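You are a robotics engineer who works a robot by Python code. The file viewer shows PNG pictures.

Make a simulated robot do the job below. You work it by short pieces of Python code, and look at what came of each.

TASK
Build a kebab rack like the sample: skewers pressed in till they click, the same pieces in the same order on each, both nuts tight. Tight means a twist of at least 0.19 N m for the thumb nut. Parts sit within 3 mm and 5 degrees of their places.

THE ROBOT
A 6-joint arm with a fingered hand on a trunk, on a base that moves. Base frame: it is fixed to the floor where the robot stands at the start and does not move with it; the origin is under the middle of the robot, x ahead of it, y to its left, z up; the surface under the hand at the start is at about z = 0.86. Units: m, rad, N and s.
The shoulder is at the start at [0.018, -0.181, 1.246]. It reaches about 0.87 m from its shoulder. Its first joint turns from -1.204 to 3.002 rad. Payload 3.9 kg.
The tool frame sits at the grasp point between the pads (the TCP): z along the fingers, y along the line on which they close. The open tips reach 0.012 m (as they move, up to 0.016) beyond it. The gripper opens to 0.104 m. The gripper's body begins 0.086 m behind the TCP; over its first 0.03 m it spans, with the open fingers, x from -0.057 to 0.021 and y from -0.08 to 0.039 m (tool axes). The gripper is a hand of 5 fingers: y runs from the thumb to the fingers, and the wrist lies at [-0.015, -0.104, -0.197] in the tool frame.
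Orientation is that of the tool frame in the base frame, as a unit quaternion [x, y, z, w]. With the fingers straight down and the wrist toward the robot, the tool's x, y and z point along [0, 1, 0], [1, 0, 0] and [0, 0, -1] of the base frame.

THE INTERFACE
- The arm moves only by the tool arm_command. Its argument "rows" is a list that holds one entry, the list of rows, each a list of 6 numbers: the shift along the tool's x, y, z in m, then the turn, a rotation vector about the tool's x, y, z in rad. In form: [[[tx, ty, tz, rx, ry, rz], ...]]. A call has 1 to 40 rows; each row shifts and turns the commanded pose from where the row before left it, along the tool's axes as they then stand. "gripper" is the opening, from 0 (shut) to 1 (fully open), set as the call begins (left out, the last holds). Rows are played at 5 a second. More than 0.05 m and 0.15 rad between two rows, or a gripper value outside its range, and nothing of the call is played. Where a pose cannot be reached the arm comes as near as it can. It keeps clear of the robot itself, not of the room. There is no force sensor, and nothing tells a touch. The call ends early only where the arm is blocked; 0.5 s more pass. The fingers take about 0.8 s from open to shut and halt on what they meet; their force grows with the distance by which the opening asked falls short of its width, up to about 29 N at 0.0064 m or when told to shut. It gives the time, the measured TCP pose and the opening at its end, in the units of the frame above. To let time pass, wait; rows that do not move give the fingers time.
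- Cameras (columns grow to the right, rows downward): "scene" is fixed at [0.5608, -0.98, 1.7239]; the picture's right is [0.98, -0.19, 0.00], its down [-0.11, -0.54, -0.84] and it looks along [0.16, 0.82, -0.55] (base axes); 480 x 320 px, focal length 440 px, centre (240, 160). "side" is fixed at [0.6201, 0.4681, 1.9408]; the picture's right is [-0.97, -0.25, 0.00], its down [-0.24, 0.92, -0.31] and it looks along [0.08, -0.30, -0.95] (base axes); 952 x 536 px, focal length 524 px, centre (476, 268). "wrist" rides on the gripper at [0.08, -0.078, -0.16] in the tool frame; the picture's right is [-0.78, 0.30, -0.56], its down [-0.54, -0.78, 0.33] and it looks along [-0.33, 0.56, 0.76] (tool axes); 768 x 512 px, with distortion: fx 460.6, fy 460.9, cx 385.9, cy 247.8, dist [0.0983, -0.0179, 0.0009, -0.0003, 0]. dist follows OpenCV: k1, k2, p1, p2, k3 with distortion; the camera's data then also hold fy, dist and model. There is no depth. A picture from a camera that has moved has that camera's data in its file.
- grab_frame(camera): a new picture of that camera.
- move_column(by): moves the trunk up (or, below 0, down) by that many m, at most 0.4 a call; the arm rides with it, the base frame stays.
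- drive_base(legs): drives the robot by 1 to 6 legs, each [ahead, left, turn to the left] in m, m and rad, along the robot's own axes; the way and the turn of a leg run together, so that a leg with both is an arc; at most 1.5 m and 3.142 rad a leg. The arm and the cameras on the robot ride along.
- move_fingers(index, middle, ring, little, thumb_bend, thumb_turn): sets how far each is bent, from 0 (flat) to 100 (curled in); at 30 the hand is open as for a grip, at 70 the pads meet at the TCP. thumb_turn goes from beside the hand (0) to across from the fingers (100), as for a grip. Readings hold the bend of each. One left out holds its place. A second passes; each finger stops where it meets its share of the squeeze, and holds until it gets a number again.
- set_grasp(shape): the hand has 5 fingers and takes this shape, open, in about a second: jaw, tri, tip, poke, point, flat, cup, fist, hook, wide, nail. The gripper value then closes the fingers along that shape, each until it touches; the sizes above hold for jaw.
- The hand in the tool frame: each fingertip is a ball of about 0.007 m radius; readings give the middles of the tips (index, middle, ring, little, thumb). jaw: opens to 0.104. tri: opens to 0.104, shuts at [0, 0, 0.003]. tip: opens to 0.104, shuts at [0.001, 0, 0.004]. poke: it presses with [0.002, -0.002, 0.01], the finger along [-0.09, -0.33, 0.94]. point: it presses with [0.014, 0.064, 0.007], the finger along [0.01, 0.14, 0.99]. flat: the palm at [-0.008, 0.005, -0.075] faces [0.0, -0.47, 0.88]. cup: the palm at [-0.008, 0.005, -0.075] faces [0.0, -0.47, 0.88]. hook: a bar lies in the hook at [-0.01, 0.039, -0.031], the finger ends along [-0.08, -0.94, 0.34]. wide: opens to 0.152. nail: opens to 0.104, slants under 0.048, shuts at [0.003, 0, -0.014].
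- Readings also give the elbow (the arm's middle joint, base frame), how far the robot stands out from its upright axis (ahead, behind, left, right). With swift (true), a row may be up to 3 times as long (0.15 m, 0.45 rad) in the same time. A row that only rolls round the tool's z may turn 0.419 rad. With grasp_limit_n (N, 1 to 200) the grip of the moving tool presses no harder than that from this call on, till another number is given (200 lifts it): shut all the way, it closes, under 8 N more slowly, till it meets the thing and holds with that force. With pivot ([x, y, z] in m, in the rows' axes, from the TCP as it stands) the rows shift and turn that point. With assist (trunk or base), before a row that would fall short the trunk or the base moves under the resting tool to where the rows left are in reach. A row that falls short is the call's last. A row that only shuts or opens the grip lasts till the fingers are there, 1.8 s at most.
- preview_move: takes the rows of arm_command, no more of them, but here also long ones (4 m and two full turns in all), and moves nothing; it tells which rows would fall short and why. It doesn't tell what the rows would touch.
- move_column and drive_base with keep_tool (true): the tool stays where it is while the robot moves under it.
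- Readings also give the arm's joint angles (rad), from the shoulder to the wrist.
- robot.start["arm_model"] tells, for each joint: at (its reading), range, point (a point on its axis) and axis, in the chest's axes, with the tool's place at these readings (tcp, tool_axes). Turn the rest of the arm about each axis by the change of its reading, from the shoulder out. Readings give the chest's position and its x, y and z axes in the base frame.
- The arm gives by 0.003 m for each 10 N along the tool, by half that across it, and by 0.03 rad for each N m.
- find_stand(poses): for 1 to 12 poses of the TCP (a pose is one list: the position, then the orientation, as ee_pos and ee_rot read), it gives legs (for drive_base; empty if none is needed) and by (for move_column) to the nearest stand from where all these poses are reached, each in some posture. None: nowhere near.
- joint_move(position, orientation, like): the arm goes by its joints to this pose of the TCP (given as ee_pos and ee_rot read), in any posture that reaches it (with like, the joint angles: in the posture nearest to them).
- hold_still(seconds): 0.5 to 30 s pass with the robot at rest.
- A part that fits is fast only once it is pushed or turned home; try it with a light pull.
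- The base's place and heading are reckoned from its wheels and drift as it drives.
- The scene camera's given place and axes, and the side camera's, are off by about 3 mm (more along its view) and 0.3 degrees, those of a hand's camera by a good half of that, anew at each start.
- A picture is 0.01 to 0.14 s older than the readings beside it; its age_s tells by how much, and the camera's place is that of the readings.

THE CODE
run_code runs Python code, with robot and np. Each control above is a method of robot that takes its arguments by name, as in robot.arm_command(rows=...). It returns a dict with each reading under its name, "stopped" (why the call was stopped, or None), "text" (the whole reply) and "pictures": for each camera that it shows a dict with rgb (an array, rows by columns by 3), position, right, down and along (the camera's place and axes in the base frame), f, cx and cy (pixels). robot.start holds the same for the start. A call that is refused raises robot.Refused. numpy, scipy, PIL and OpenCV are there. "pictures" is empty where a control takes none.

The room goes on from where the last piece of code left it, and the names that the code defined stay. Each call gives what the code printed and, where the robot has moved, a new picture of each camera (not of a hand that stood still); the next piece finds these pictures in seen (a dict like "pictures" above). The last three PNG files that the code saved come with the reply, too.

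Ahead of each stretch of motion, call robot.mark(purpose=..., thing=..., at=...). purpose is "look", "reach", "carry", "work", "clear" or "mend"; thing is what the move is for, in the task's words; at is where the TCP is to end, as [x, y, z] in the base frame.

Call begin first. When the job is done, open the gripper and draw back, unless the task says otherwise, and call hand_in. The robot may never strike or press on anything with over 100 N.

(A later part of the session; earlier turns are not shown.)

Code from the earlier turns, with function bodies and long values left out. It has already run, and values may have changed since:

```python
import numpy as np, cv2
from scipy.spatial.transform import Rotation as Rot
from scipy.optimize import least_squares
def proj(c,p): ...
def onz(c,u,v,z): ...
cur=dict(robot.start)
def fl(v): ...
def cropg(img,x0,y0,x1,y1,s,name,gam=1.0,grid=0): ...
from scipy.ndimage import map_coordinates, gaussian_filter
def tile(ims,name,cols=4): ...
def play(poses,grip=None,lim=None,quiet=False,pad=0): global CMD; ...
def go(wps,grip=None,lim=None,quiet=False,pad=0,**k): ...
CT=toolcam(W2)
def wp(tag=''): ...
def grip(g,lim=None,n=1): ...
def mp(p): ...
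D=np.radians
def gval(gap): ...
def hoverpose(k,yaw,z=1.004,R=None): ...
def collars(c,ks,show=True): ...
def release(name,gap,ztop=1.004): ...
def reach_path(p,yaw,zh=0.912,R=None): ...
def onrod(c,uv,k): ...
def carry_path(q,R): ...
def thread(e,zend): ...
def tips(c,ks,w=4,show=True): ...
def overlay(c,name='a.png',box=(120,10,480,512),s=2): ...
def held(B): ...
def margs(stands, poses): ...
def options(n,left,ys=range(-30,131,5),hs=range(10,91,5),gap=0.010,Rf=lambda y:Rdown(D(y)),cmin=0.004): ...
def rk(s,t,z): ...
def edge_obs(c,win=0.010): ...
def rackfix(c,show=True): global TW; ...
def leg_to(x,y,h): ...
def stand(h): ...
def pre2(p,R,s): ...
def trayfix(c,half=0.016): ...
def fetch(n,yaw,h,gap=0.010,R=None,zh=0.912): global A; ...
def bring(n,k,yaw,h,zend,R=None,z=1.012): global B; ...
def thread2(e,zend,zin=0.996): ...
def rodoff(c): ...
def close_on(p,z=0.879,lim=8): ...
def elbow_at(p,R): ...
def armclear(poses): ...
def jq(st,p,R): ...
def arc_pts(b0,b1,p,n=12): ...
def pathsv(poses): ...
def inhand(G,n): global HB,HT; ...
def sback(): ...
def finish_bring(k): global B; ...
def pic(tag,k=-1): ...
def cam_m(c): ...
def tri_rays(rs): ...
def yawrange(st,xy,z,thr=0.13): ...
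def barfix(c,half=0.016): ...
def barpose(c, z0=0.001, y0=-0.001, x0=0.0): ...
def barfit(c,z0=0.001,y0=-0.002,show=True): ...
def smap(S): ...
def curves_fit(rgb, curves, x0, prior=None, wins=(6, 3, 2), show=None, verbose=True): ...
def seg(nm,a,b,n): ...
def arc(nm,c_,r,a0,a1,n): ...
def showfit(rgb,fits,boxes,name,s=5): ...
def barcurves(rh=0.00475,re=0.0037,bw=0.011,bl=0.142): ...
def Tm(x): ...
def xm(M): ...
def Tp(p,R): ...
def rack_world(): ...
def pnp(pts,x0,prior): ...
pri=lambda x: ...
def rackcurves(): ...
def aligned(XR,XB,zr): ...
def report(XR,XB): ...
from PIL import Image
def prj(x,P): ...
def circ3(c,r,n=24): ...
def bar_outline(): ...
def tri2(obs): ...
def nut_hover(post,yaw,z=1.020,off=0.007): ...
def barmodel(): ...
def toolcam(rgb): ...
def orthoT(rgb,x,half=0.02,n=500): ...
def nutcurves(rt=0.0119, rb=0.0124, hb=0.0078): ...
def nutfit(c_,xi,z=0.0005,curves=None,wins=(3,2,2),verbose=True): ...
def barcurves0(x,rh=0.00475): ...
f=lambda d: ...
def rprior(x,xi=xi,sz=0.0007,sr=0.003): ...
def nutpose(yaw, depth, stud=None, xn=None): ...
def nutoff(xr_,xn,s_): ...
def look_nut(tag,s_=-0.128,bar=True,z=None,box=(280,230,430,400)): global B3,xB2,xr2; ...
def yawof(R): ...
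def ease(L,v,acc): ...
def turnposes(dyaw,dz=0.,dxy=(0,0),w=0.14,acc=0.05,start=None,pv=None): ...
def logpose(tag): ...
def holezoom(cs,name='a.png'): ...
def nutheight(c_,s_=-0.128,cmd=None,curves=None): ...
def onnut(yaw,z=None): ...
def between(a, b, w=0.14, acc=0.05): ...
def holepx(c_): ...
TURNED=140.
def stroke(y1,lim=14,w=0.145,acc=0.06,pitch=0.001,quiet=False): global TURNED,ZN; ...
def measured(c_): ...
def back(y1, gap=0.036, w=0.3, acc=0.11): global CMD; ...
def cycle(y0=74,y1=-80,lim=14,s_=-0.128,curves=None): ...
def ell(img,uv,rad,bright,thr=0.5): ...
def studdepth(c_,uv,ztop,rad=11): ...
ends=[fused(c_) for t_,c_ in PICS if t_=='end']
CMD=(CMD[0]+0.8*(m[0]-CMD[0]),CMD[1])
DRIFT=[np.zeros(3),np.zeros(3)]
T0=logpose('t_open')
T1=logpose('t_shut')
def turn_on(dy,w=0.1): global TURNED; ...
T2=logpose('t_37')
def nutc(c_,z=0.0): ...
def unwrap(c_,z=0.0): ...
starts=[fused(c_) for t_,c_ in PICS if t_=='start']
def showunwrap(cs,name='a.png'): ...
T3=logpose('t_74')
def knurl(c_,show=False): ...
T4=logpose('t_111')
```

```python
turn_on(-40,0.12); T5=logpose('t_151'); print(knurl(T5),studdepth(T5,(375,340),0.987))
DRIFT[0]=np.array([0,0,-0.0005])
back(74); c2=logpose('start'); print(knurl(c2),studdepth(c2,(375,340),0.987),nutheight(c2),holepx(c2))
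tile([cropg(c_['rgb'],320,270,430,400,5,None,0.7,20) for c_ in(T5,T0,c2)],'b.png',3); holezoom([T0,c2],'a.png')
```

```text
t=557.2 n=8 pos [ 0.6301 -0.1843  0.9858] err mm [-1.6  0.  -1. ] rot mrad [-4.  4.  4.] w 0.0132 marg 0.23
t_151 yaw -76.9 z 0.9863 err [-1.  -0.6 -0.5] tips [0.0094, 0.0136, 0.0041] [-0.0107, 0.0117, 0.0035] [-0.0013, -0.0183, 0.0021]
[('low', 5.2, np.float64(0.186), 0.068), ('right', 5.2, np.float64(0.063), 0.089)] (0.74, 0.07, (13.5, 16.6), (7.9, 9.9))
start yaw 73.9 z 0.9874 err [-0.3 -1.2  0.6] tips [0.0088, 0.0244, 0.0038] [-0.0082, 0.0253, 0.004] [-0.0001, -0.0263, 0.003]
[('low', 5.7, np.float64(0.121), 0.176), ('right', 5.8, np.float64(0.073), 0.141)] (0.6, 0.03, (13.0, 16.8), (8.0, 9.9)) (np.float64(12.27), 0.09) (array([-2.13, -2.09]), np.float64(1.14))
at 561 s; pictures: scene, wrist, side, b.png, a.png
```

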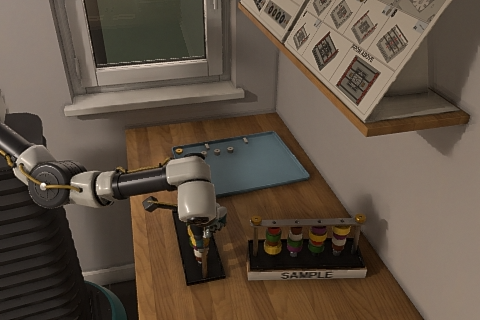

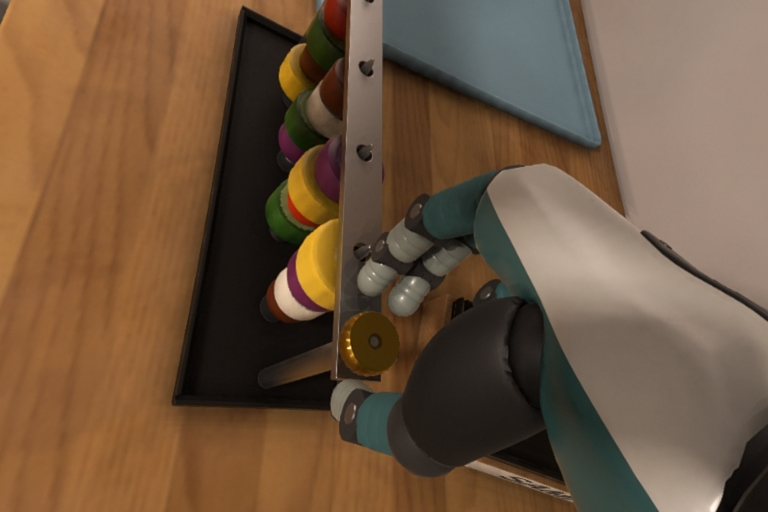

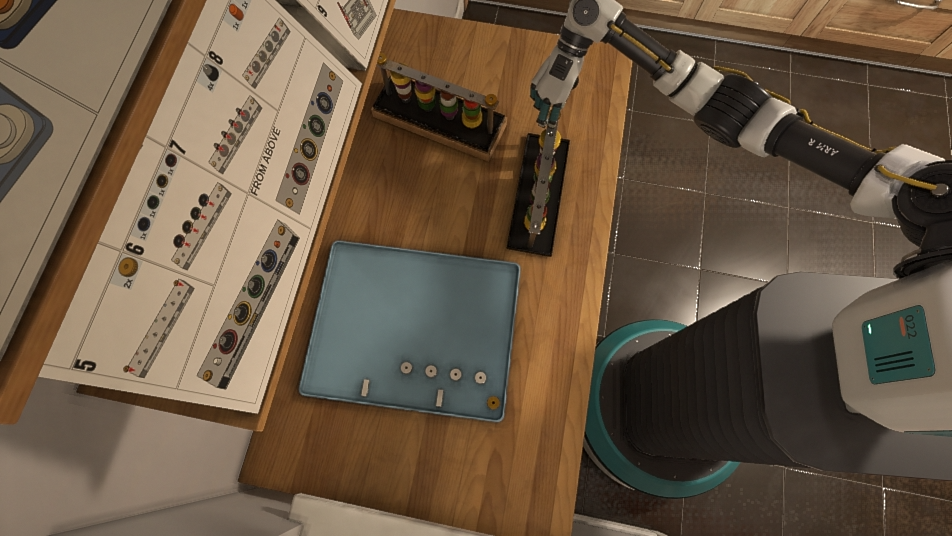

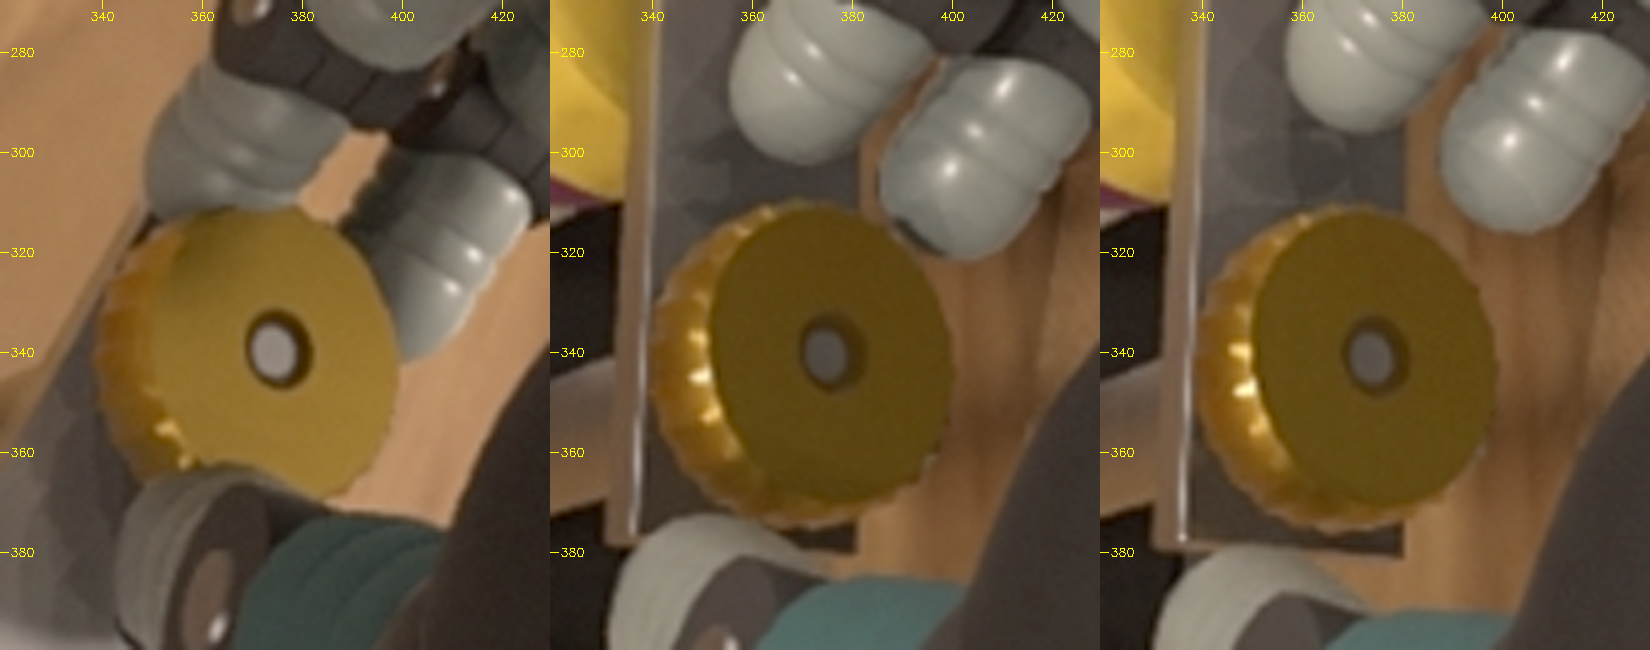

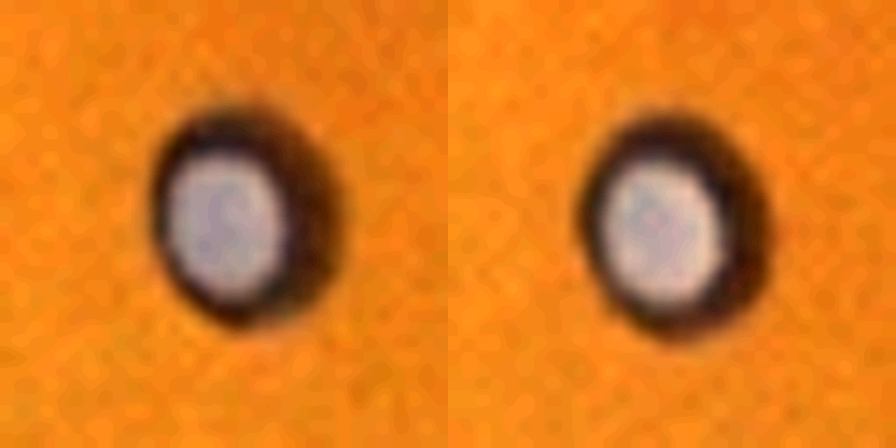

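```python
def step(dy,tag,shut=None):
    global TURNED
    y0=yawof(CMD[1]); ps=([CMD] if shut else [])+[onnut(y0+dy*t) for t in ease(abs(D(dy)),0.11,0.05)]
    robot.mark(purpose='work',thing='thumb nut',at=fl(ps[-1][0])); play(ps,quiet=True,**({'grip':0,'lim':shut} if shut else {})); TURNED-=dy
    c_=logpose(tag); print('   rot err',np.round(Rot.from_matrix(c_['ee'][1]@CMD[1].T).as_rotvec()*1000,1),np.round(Rot.from_matrix(c_['raw']['ee'][1]@CMD[1].T).as_rotvec()*1000,1),knurl(c_),studdepth(c_,(375,340),0.987)[0]); return c_
U0=c2
U1=step(-37,'u_37',24)
tile([cropg(c_['rgb'],320,270,430,400,5,None,0.7,20) for c_ in(T2,T5,U1)],'b.png',3)
```

```text
u_37 yaw 37.3 z 0.9867 err [-1.  -0.6 -0.1] tips [0.0079, 0.0151, 0.0034] [-0.0085, 0.0152, 0.0027] [-0.0021, -0.0171, 0.0025]
   rot err [-0.1  0.9  5.5] [0.9 1.8 9.4] [('low', 6.5, np.float64(0.104), 0.166), ('right', 10.3, np.float64(0.122), 0.104)] 0.77
at 564 s; pictures: scene, wrist, side, b.png
```

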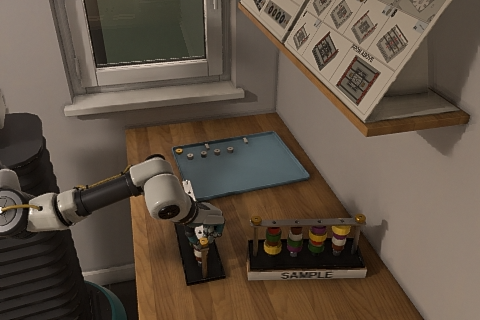

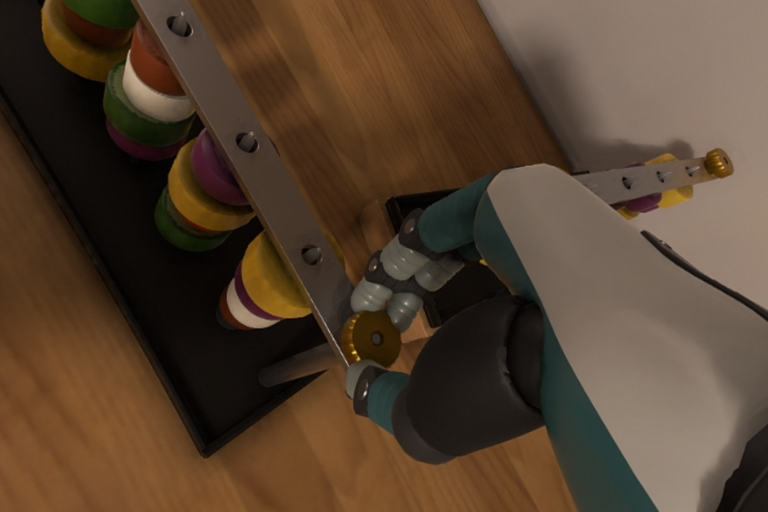

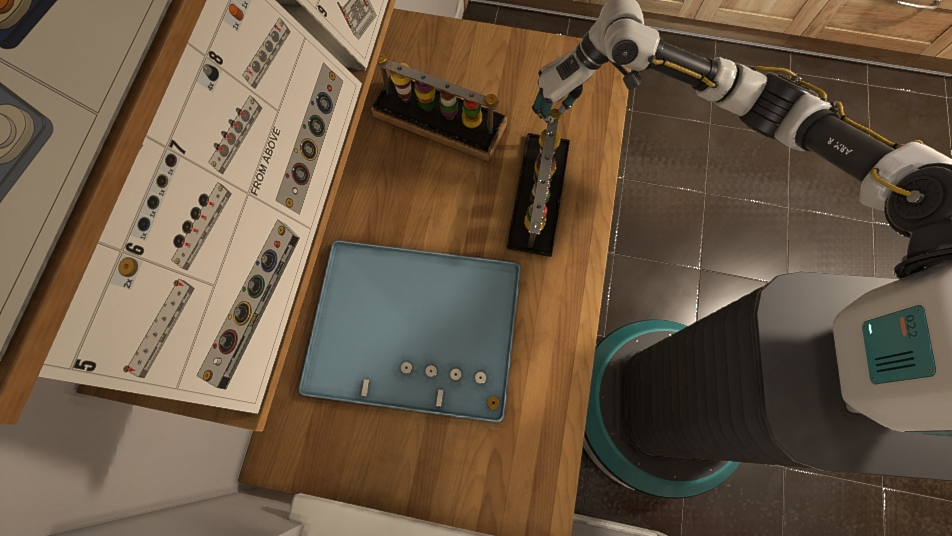

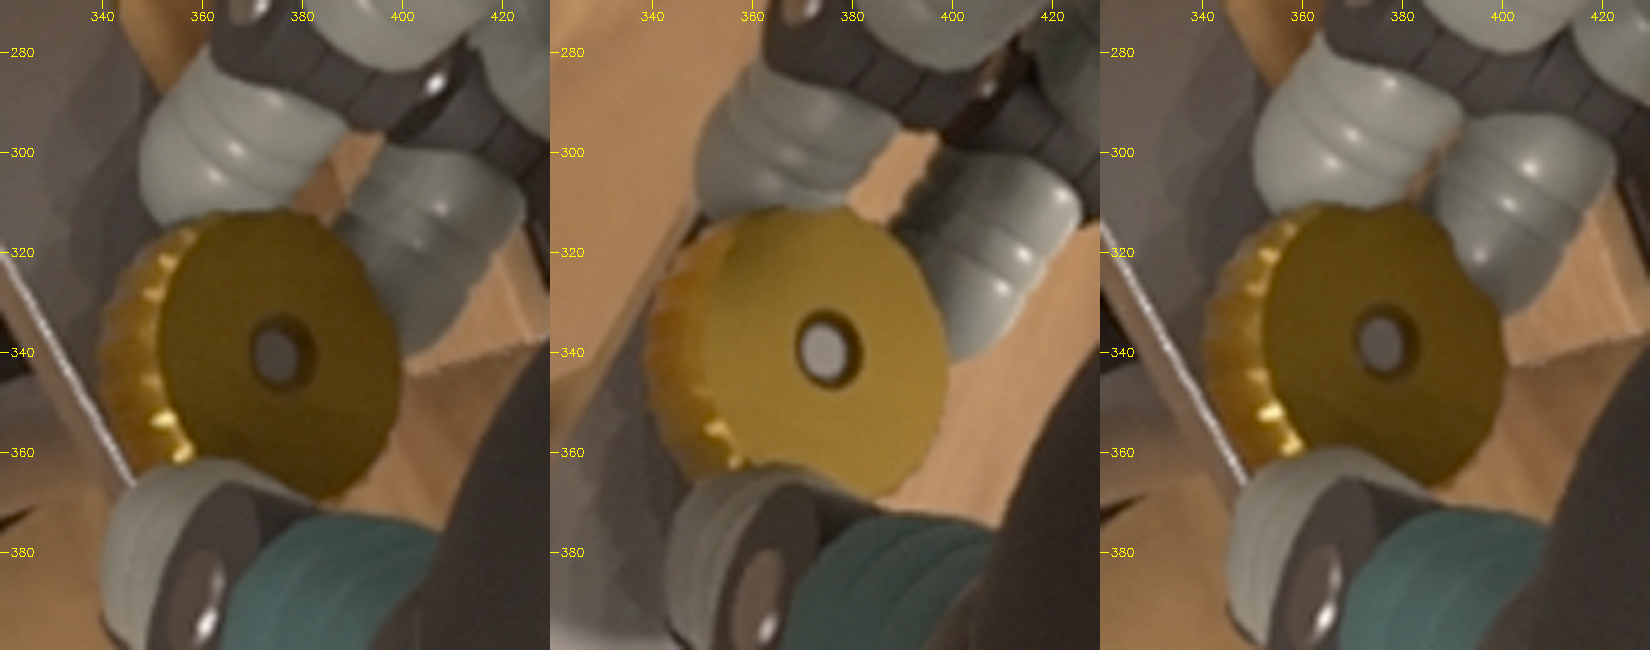

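```python
U2=step(-37,'u_74')
tile([cropg(c_['rgb'],320,270,430,400,5,None,0.7,20) for c_ in(T3,U1,U2)],'b.png',3); showunwrap([T2,U1,T3,U2])
```

```text
u_74 yaw -0.1 z 0.9861 err [-1.6 -4.8 -0.7] tips [0.0099, 0.0146, 0.0045] [-0.0101, 0.0099, 0.0023] [-0.0021, -0.0171, 0.0025]
   rot err [-5.2 -2.  -1. ] [-4.2  1.4  0. ] [('low', 7.1, np.float64(0.241), 0.065), ('right', 6.9, np.float64(0.104), 0.099)] 0.4
at 566 s; pictures: scene, wrist, side, b.png, a.png
```

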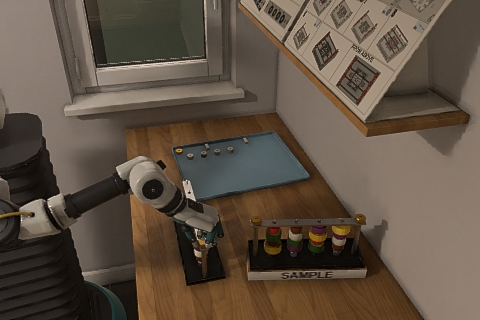

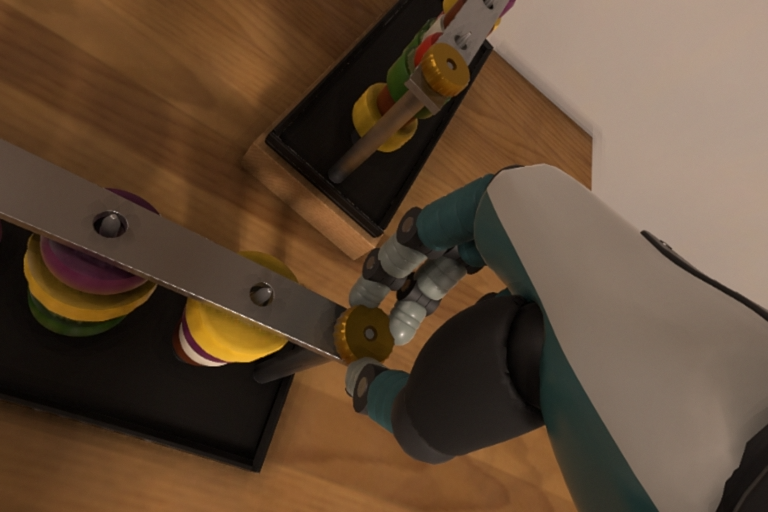

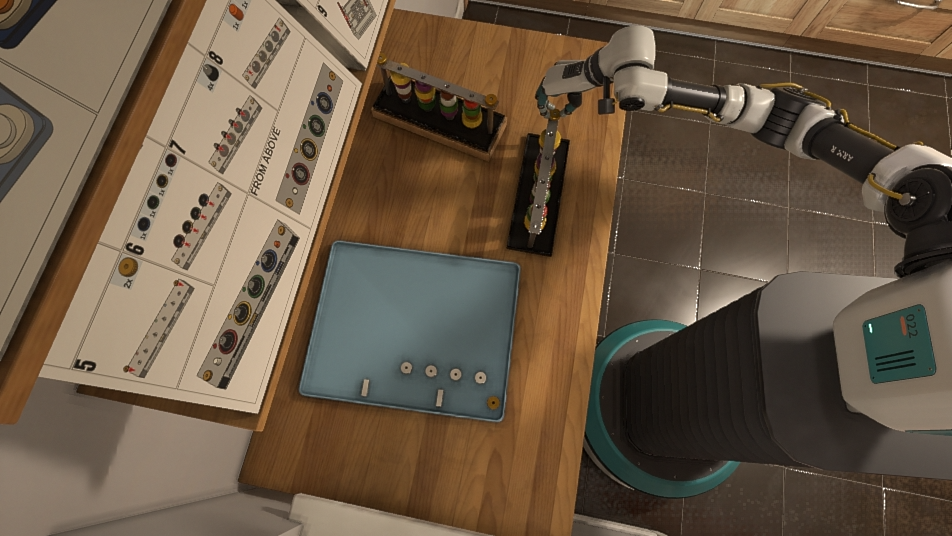

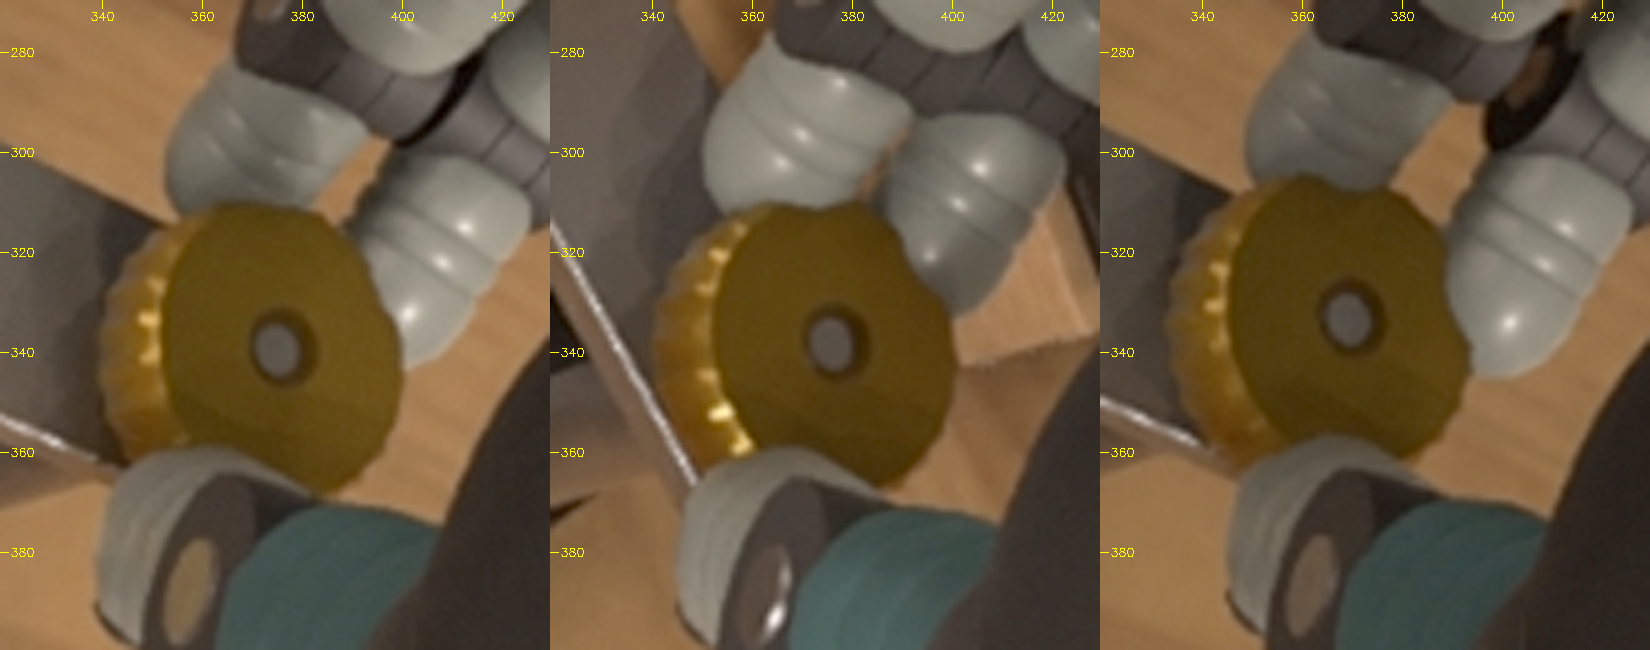

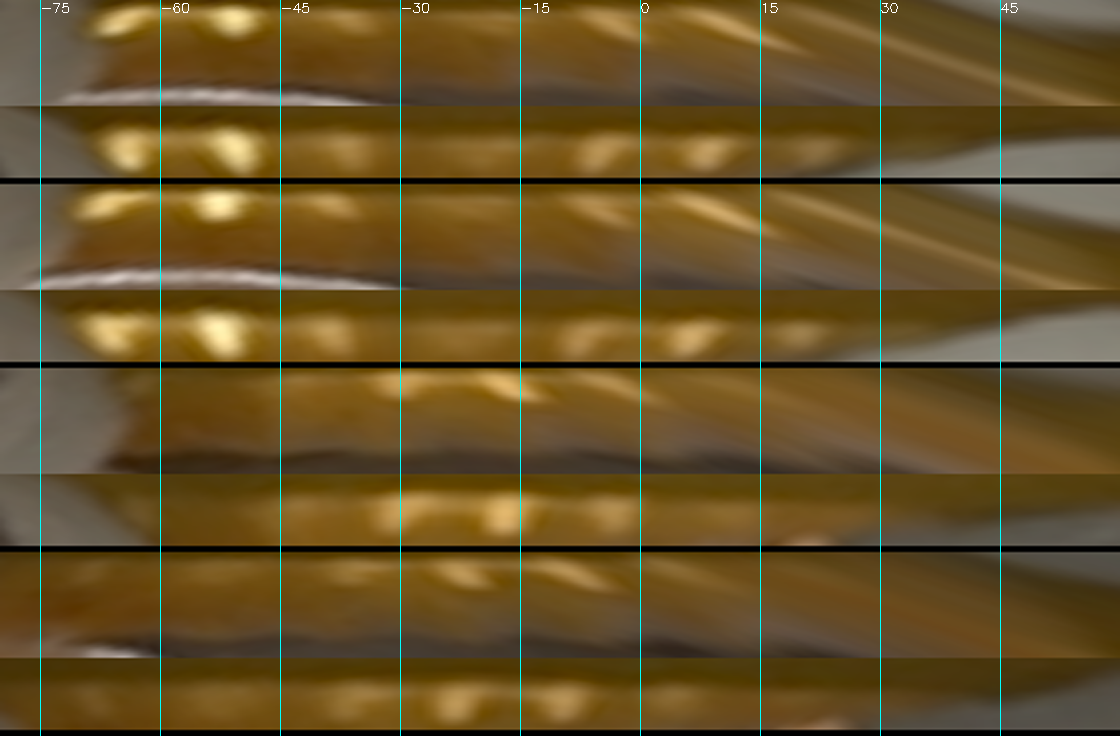

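```python
robot.mark(purpose='work',thing='thumb nut',at=fl(CMD[0]))
grip(gval(0.034)); U3=logpose('u_open')
print(np.round(Rot.from_matrix(U3['ee'][1]@CMD[1].T).as_rotvec()*1000,1),knurl(U3),studdepth(U3,(375,340),0.987),nutc(U3))
def relrot(a,b,box=None):
    # rotation of the far background between two pictures, in the tool's axes
    ga,gb=[cv2.cvtColor(c_['rgb'],cv2.COLOR_RGB2GRAY) for c_ in(a,b)]; mask=np.full(ga.shape,255,np.uint8); cv2.fillPoly(mask,[np.array([[325,280],[400,190],[490,150],[580,155],[768,300],[768,512],[380,512],[325,430]])],0)
    p0=cv2.goodFeaturesToTrack(ga,400,0.004,8,mask=mask); p1,st,_=cv2.calcOpticalFlowPyrLK(ga,gb,p0,None,winSize=(25,25),maxLevel=3); ok=st.ravel()==1; p0=p0.reshape(-1,2)[ok]; p1=p1.reshape(-1,2)[ok]
    # every point lies somewhere along its ray: fit a rigid motion with the depths from a rough scene (table, tops)
    pe,Re=a['ee']; P=np.array([onz(a,u,v,0.86) for u,v in p0]); good=(np.linalg.norm(P-pe,axis=1)<0.6)&((P-a['position'])@a['along']>0); Pt=(P[good]-pe)@Re
    f=lambda x:(proj(CT,(Pt-x[:3])@Rot.from_rotvec(x[3:]).as_matrix())-p1[good]).ravel()
    s=least_squares(f,np.zeros(6),loss='soft_l1',f_scale=0.3,x_scale=0.001); s=least_squares(f,s.x,loss='cauchy',f_scale=0.1,x_scale=0.001)
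    return np.round(s.x*1000,2),int((np.abs(s.fun)<0.2).sum()/2)
print('spring-back (tool xyz mm, mrad)',relrot(U2,U3)); print('earlier, free nut:',relrot(pic('turn2'),pic('open_end')))
tile([cropg(c_['rgb'],320,270,430,400,5,None,0.7,20) for c_ in(U2,U3)],'b.png',3)
```

```text
t 567.5 w 0.0318 [57.0, 57.0, 97.0, 97.0, 58.0, 100.0] [0.0076, 0.0236, 0.0046] [-0.0096, 0.0247, 0.0044] [-0.0001, -0.0248, 0.0027] err [-1.8 -0.4 -0.2]
u_open yaw -0.2 z 0.9867 err [-0.7 -1.4 -0.1] tips [0.0076, 0.0236, 0.0046] [-0.0096, 0.0247, 0.0044] [-0.0001, -0.0248, 0.0027]
[-2.2  0.5 -3.4] [('low', 5.5, np.float64(0.199), 0.056), ('right', 4.8, np.float64(0.148), 0.046)] (0.42, 0.02, (13.5, 16.6), (7.9, 9.9)) [ 0.0009 -0.0027 -0.    ]
spring-back (tool xyz mm, mrad) (array([ 2.87,  1.18, -2.15,  2.18,  5.61, -0.06]), 45)
earlier, free nut: (array([ 2.78,  0.52, -0.05,  2.39, -3.7 ,  3.28]), 56)
at 567 s; pictures: scene, wrist, side, b.png
```

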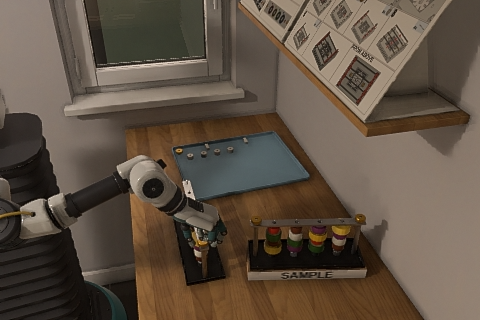

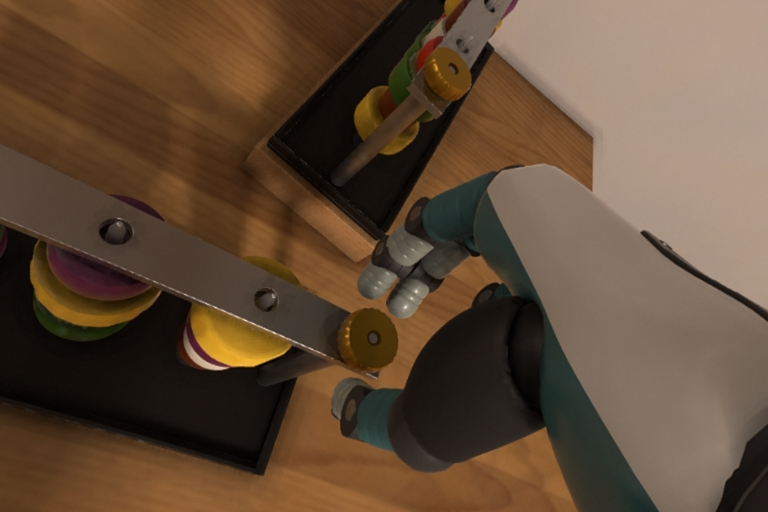

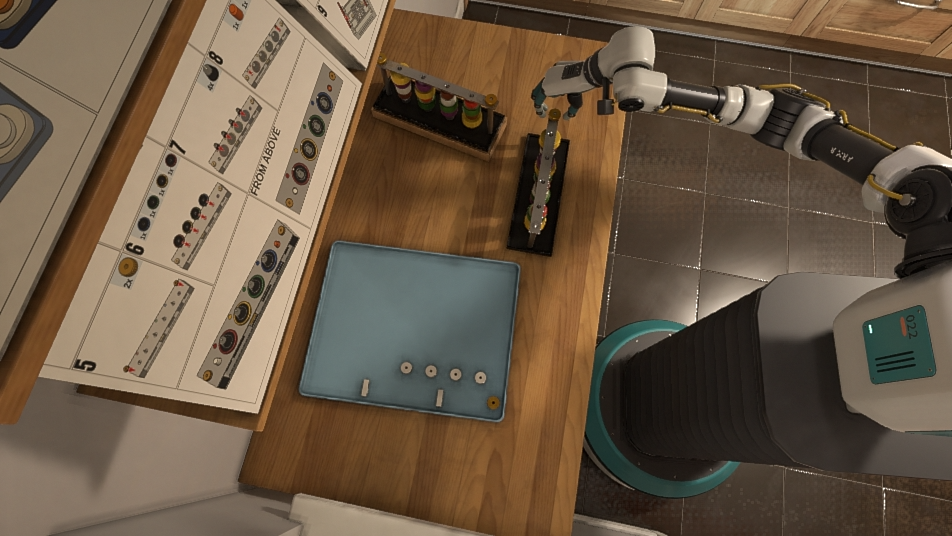

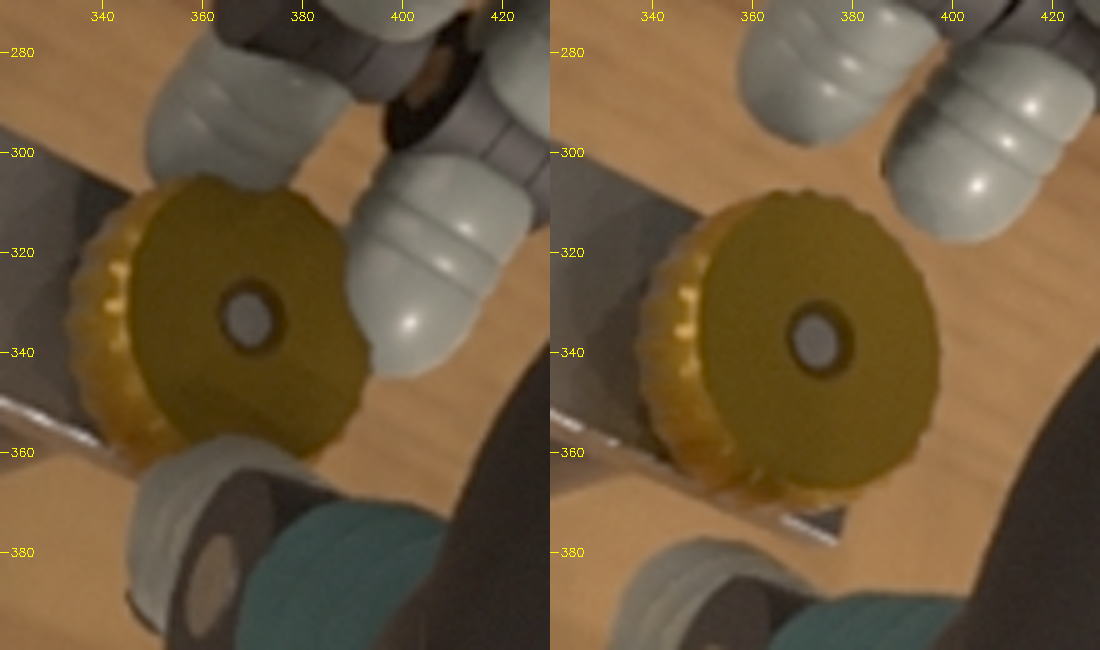

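```python
def psi(c_):
    k=knurl(c_); z=sum(w*a*np.exp(1j*np.radians(p*24))/(e+0.03) for (nm,p,a,e),w in zip(k,(1,0.7))); return round(float((np.degrees(np.angle(z))/24-yawof(c_['ee'][1]))%15),1)
print([psi(c_) for c_ in(T0,T1,T2,T3,T4,T5,U0,U1,U2,U3)])
CMD=(CMD[0]+[-0.0003,-0.0011,0],CMD[1]); ZN=ZMIN=0.9861
robot.mark(purpose='work',thing='thumb nut',at=fl(onnut(0)[0])); go([onnut(0)],grip=gval(0.030),v=0.002,acc=0.002,quiet=True)
V0=wp('v0'); print(nutc(V0),psi(V0))
V1=step(-11,'v_11',26); print('psi',psi(V1))
V2=step(-7.5,'v_18'); print('psi',psi(V2))
tile([cropg(c_['rgb'],320,270,430,400,5,None,0.7,20) for c_ in(V0,V1,V2)],'b.png',3)
```

```text
[10.8, 10.9, 3.8, 14.1, 2.1, 7.1, 6.8, 1.3, 7.1, 5.4]
[-0.0006 -0.0024  0.    ] 6.0
v_11 yaw -11.0 z 0.9854 err [-0.6 -0.7 -0.7] tips [0.0094, 0.0121, 0.0032] [-0.0044, 0.0147, 0.0039] [-0.002, -0.0164, 0.0019]
   rot err [-0.1 -2.  -0.5] [0.  0.  2.2] [('low', 10.5, np.float64(0.171), 0.081), ('right', 8.1, np.float64(0.081), 0.045)] 0.31
psi 5.8
v_18 yaw -18.2 z 0.9862 err [-0.3  0.3  0.1] tips [0.011, 0.0109, 0.0032] [-0.0041, 0.0157, 0.0045] [-0.0015, -0.0167, 0.0016]
   rot err [-0.5 -4.8  5.7] [-2.5 -6.7  6.3] [('low', 3.5, np.float64(0.214), 0.075), ('right', 2.9, np.float64(0.106), 0.044)] 0.49
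psi 6.5
at 571 s; pictures: scene, wrist, side, b.png
```

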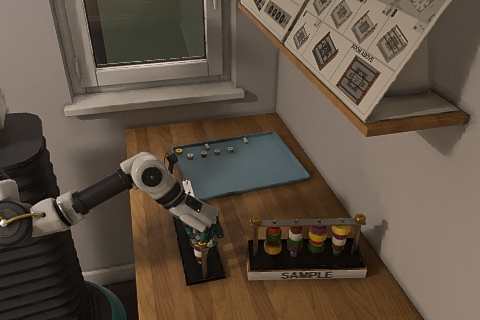

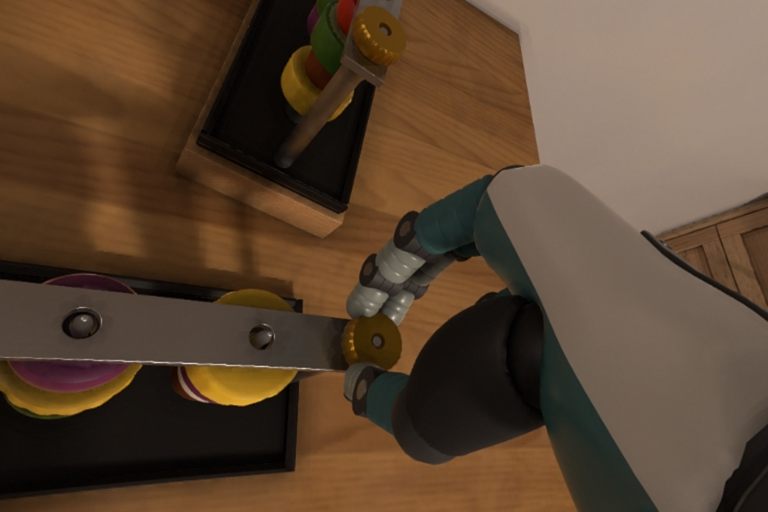

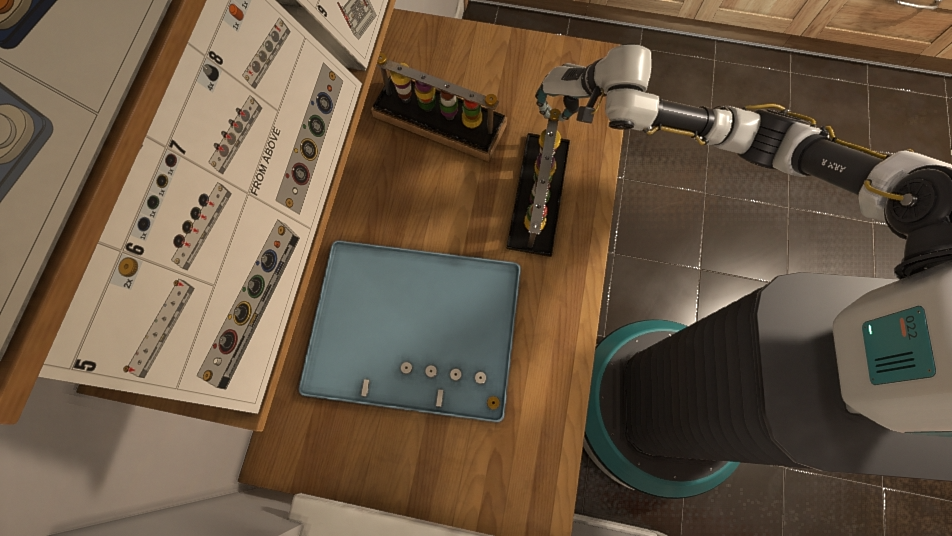

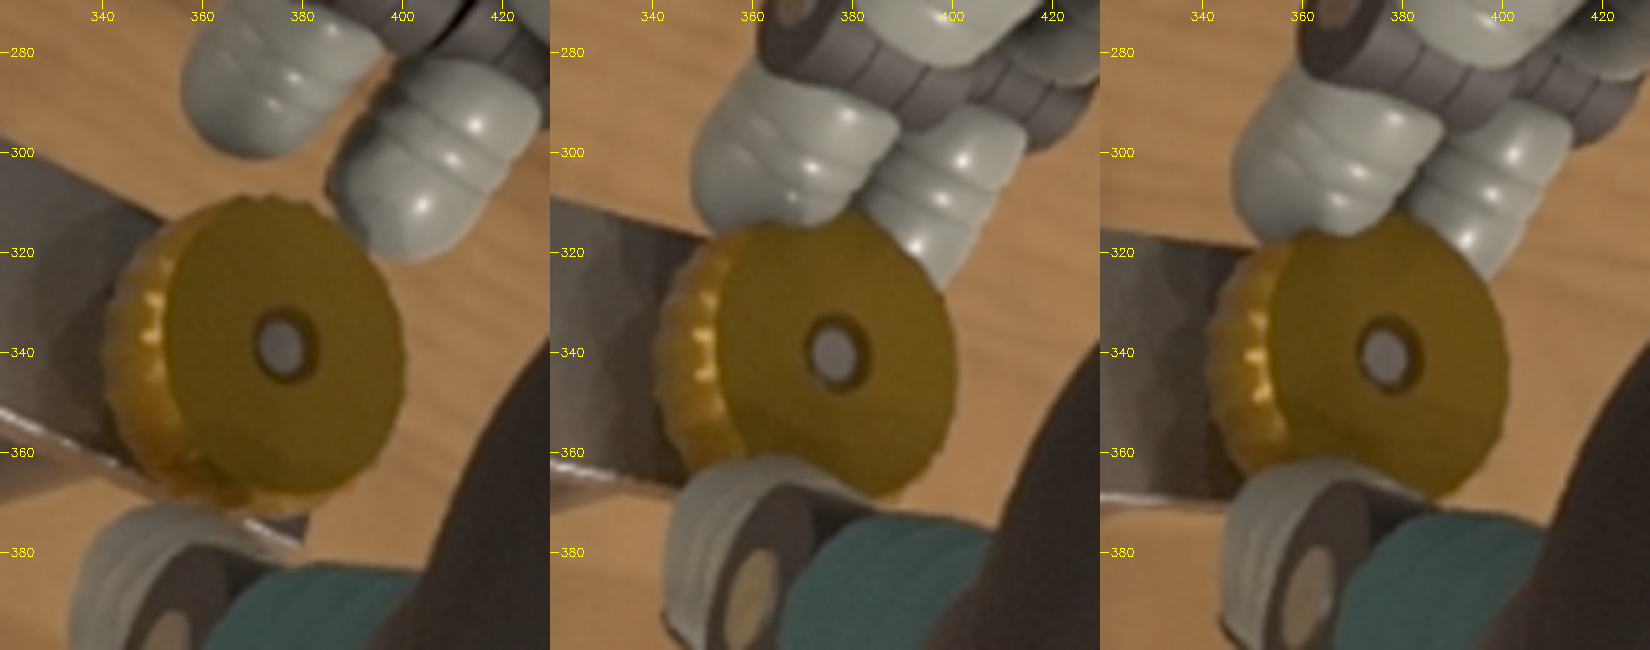

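```python
V3=step(-9,'v_27'); print('psi',psi(V3))
robot.mark(purpose='clear',thing='thumb nut',at=fl(np.r_[CMD[0][:2],1.016]))
grip(gval(0.036)); V4=logpose('v_open'); print(np.round(Rot.from_matrix(V4['ee'][1]@CMD[1].T).as_rotvec()*1000,1),np.round(Rot.from_matrix(V4['raw']['ee'][1]@CMD[1].T).as_rotvec()*1000,1),'psi',psi(V4),studdepth(V4,(375,340),0.987))
print(relrot(V3,V4))
tile([cropg(c_['rgb'],320,270,430,400,5,None,0.7,20) for c_ in(V2,V3,V4)],'b.png',3)
Image.fromarray(np.clip(128+2*(V3['rgb'].astype(int)-V4['rgb']),0,255).astype(np.uint8)).save('a.png')
```

```text
v_27 yaw -27.2 z 0.9863 err [-1.6 -1.9  0.2] tips [0.0109, 0.0127, 0.0042] [-0.0092, 0.0132, 0.0037] [0.0003, -0.0153, 0.0023]
   rot err [-8.  -1.6  5.7] [-8.9 -0.7  9.2] [('low', 14.4, np.float64(0.191), 0.059), ('right', 12.3, np.float64(0.045), 0.063)] 0.57
psi 11.3
t 573.4 w 0.0363 [56.0, 56.0, 95.0, 97.0, 56.0, 100.0] [0.0095, 0.025, 0.0036] [-0.0083, 0.0249, 0.0039] [-0.0001, -0.0256, 0.0034] err [-0.6 -0.3  1.1]
v_open yaw -27.5 z 0.9869 err [ 0.1 -0.9  0.8] tips [0.0095, 0.025, 0.0036] [-0.0083, 0.0249, 0.0039] [-0.0001, -0.0256, 0.0034]
[-7.8 -1.2  0. ] [-6.2 -1.4  3. ] psi 10.1 (0.73, -0.03, (13.3, 16.3), (8.0, 9.8))
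(array([ 3.87,  2.07, -1.45,  5.32, -8.77,  8.77]), 37)
at 573 s; pictures: scene, wrist, side, b.png, a.png
```

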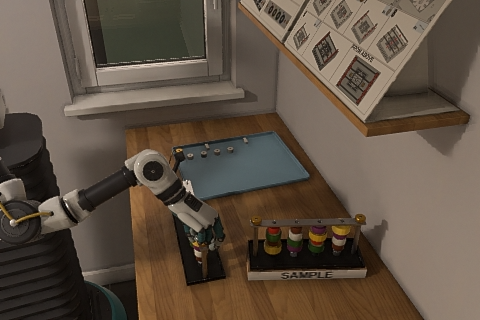

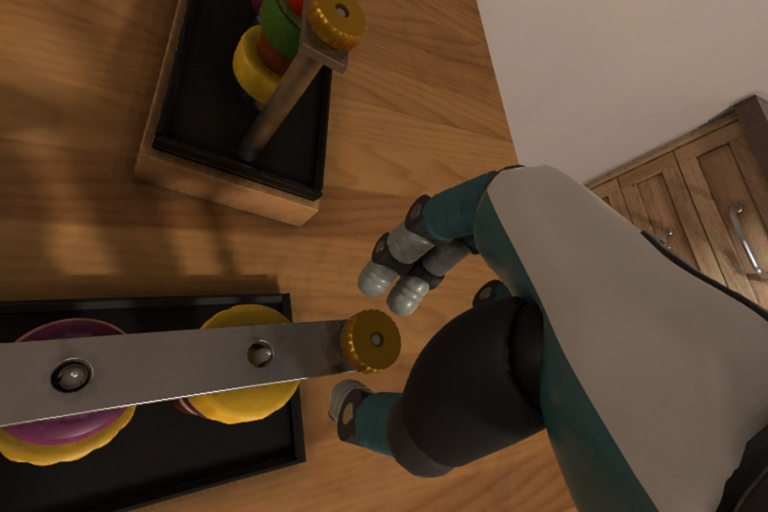

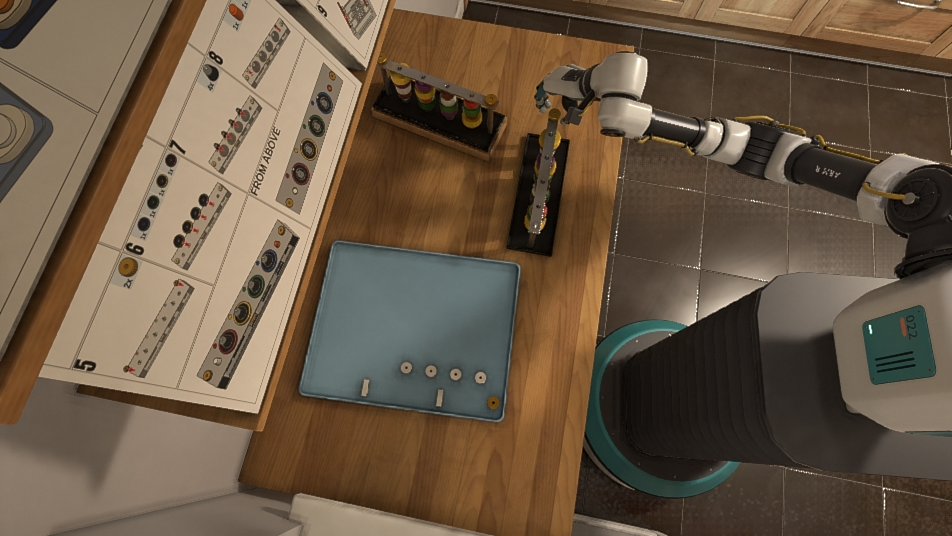

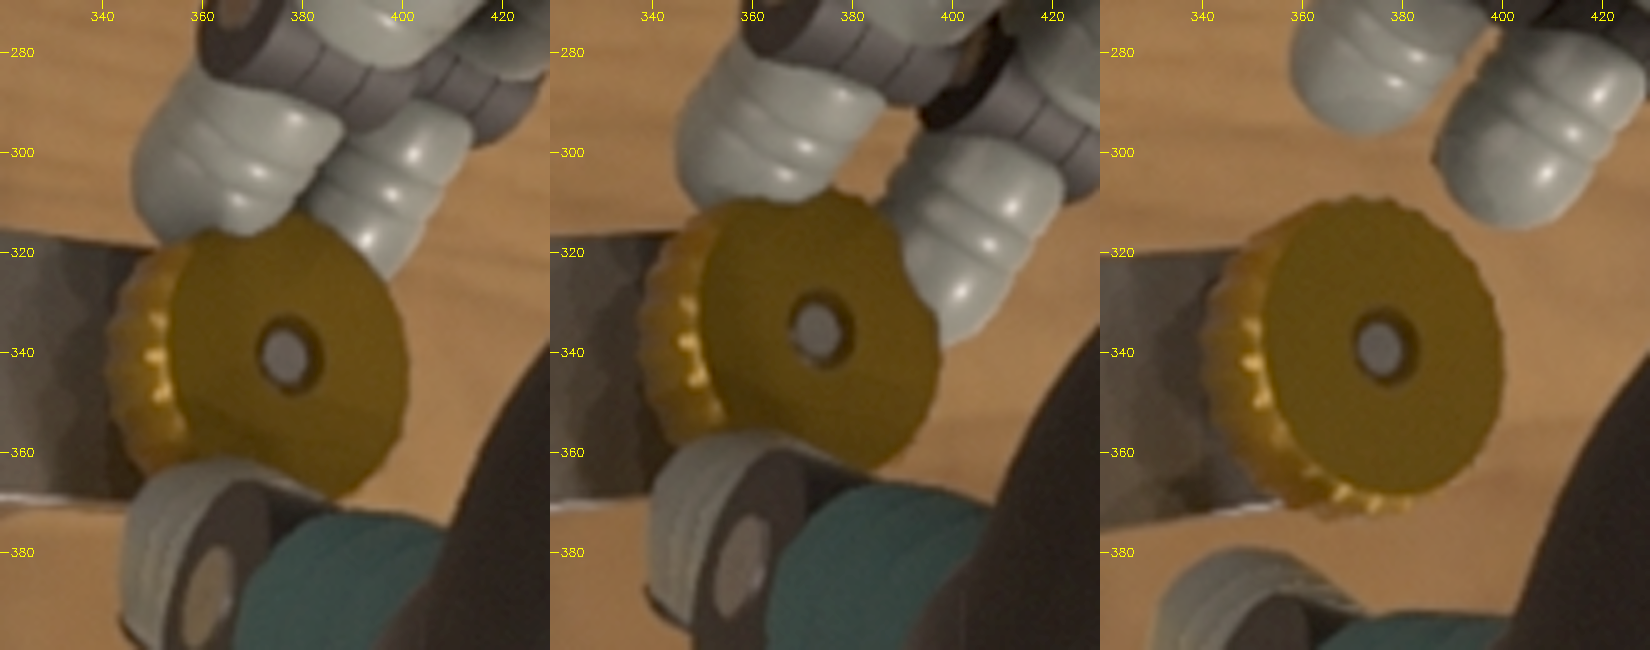

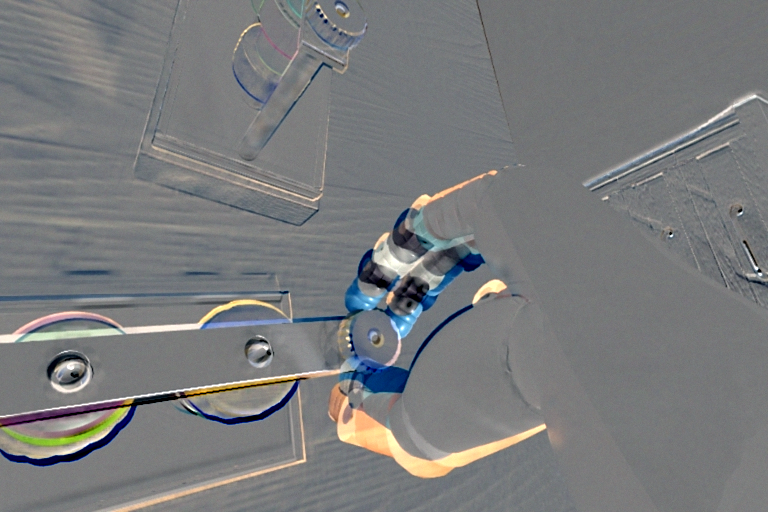

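```python
def relrot(a,b,dbg=False):
    ga,gb=[cv2.cvtColor(c_['rgb'],cv2.COLOR_RGB2GRAY) for c_ in(a,b)]
    nz=lambda g:np.clip(128+(g-gaussian_filter(g,6))/(gaussian_filter(g,6)+15)*400,0,255).astype(np.uint8)
    ga,gb=nz(gaussian_filter(ga.astype(float),0.7)),nz(gaussian_filter(gb.astype(float),0.7))
    mask=np.full(ga.shape,255,np.uint8); cv2.fillPoly(mask,[np.array([[315,280],[395,180],[480,145],[585,145],[768,285],[768,512],[370,512],[315,440]])],0)
    p0=cv2.goodFeaturesToTrack(ga,600,0.02,6,mask=mask,blockSize=7); kw=dict(winSize=(15,15),maxLevel=2,criteria=(3,50,0.001))
    p1,st,_=cv2.calcOpticalFlowPyrLK(ga,gb,p0,None,**kw); pb,st2,_=cv2.calcOpticalFlowPyrLK(gb,ga,p1,None,**kw)
    ok=(st.ravel()==1)&(np.linalg.norm((pb-p0).reshape(-1,2),axis=1)<0.15); p0=p0.reshape(-1,2)[ok]; p1=p1.reshape(-1,2)[ok]
    pe,Re=a['ee']; o=CT['position']; d0=np.array([onz(CT,u,v,1.0)-o for u,v in p0]); d0/=np.linalg.norm(d0,axis=1)[:,None]
    dw=d0@Re.T; cam=a['position']; t=(0.86-cam[2])/np.minimum(dw[:,2],-1e-3); Pw=cam+dw*t[:,None]
    table=(Pw[:,0]>0.47)&(Pw[:,0]<1.06)&(Pw[:,1]>-0.44)&(Pw[:,1]<0.7)
    iv0=np.where(table,1/t,1/1.7); sg=np.where(table,0.05,0.15); 
    # points on the racks stand higher: free depth
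    rgb=a['rgb'][p0[:,1].astype(int),p0[:,0].astype(int)].astype(float); blur=cv2.blur(a['rgb'],(9,9))[p0[:,1].astype(int),p0[:,0].astype(int)].astype(float); mn=cv2.erode(a['rgb'][...,0],np.ones((15,15)))[p0[:,1].astype(int),p0[:,0].astype(int)]
    wood=(mn>0.7*blur[:,0])&(np.abs(blur[:,1]/blur[:,0]-0.64)<0.06); sg=np.where(table&~wood,1.2,sg); iv0=np.where(table&~wood,iv0*1.25,iv0)
    def res(x):
        Rm=Rot.from_rotvec(x[3:]).as_matrix(); g=lambda iv:proj(CT,(o+d0/iv[:,None]-x[:3])@Rm)-p1
        r=g(iv0); J=(g(iv0+0.01)-r)/0.01*sg[:,None]/0.12; r=r/0.12; k=(J*r).sum(1)/(1+(J*J).sum(1)); return np.r_[(r-J*k[:,None]).ravel(),k]
    s=least_squares(res,np.zeros(6),loss='soft_l1',x_scale=0.001); s=least_squares(res,s.x,loss='cauchy',x_scale=0.001)
    return np.round(s.x*1000,2),np.round(np.sqrt(np.diag(np.linalg.inv(s.jac.T@s.jac)))*1000,2)[3:],len(p0),int((~table).sum())
print('V3->V4',relrot(V3,V4)); print('U2->U3',relrot(U2,U3)); print('free nut',relrot(pic('turn2'),pic('open_end'))); print('T0->T1',relrot(T0,T1))
```

```text
V3->V4 (array([ 1.13,  0.29,  0.42, -4.59,  9.8 ,  5.64]), array([0.1 , 0.12, 0.11]), 182, 26)
U2->U3 (array([ 1.91,  0.44,  0.73, -3.59, 12.8 ,  1.78]), array([0.07, 0.12, 0.14]), 191, 13)
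free nut (array([ 0.68,  0.26,  0.21, -1.17,  3.81, -0.87]), array([0.04, 0.06, 0.05]), 253, 135)
T0->T1 (array([-0.02, -0.01,  0.  , -0.32,  0.27,  0.82]), array([0.05, 0.11, 0.11]), 162, 1)
at 573 s; pictures: none, as the robot has not moved
```

```python
CMD=(CMD[0]+[0,-0.0003,0.0007],CMD[1])
y_=yawof(CMD[1]); robot.mark(purpose='work',thing='thumb nut',at=fl(onnut(y_)[0])); go([onnut(y_)],grip=gval(0.030),v=0.002,acc=0.002,quiet=True)
W0=wp('w0'); print(nutc(W0),psi(W0))
W1=step(-19,'w_19',200); print('psi',psi(W1),cur['gripper_width'])
tile([cropg(c_['rgb'],320,270,430,400,5,None,0.7,20) for c_ in(W0,W1)],'b.png',3)
```

```text
[-0.0012 -0.002   0.    ] 10.0
w_19 yaw -46.2 z 0.9844 err [-0.7  1.4 -1.7] tips [0.0092, 0.0134, 0.0035] [-0.009, 0.0152, 0.0029] [-0.0056, -0.0161, 0.0017]
   rot err [ 1.5 -1.5  5.9] [3.7 1.5 5.1] [('low', 10.1, np.float64(0.17), 0.081), ('right', 6.4, np.float64(0.031), 0.061)] 0.41
psi 10.9 0.0159
at 576 s; pictures: scene, wrist, side, b.png
```

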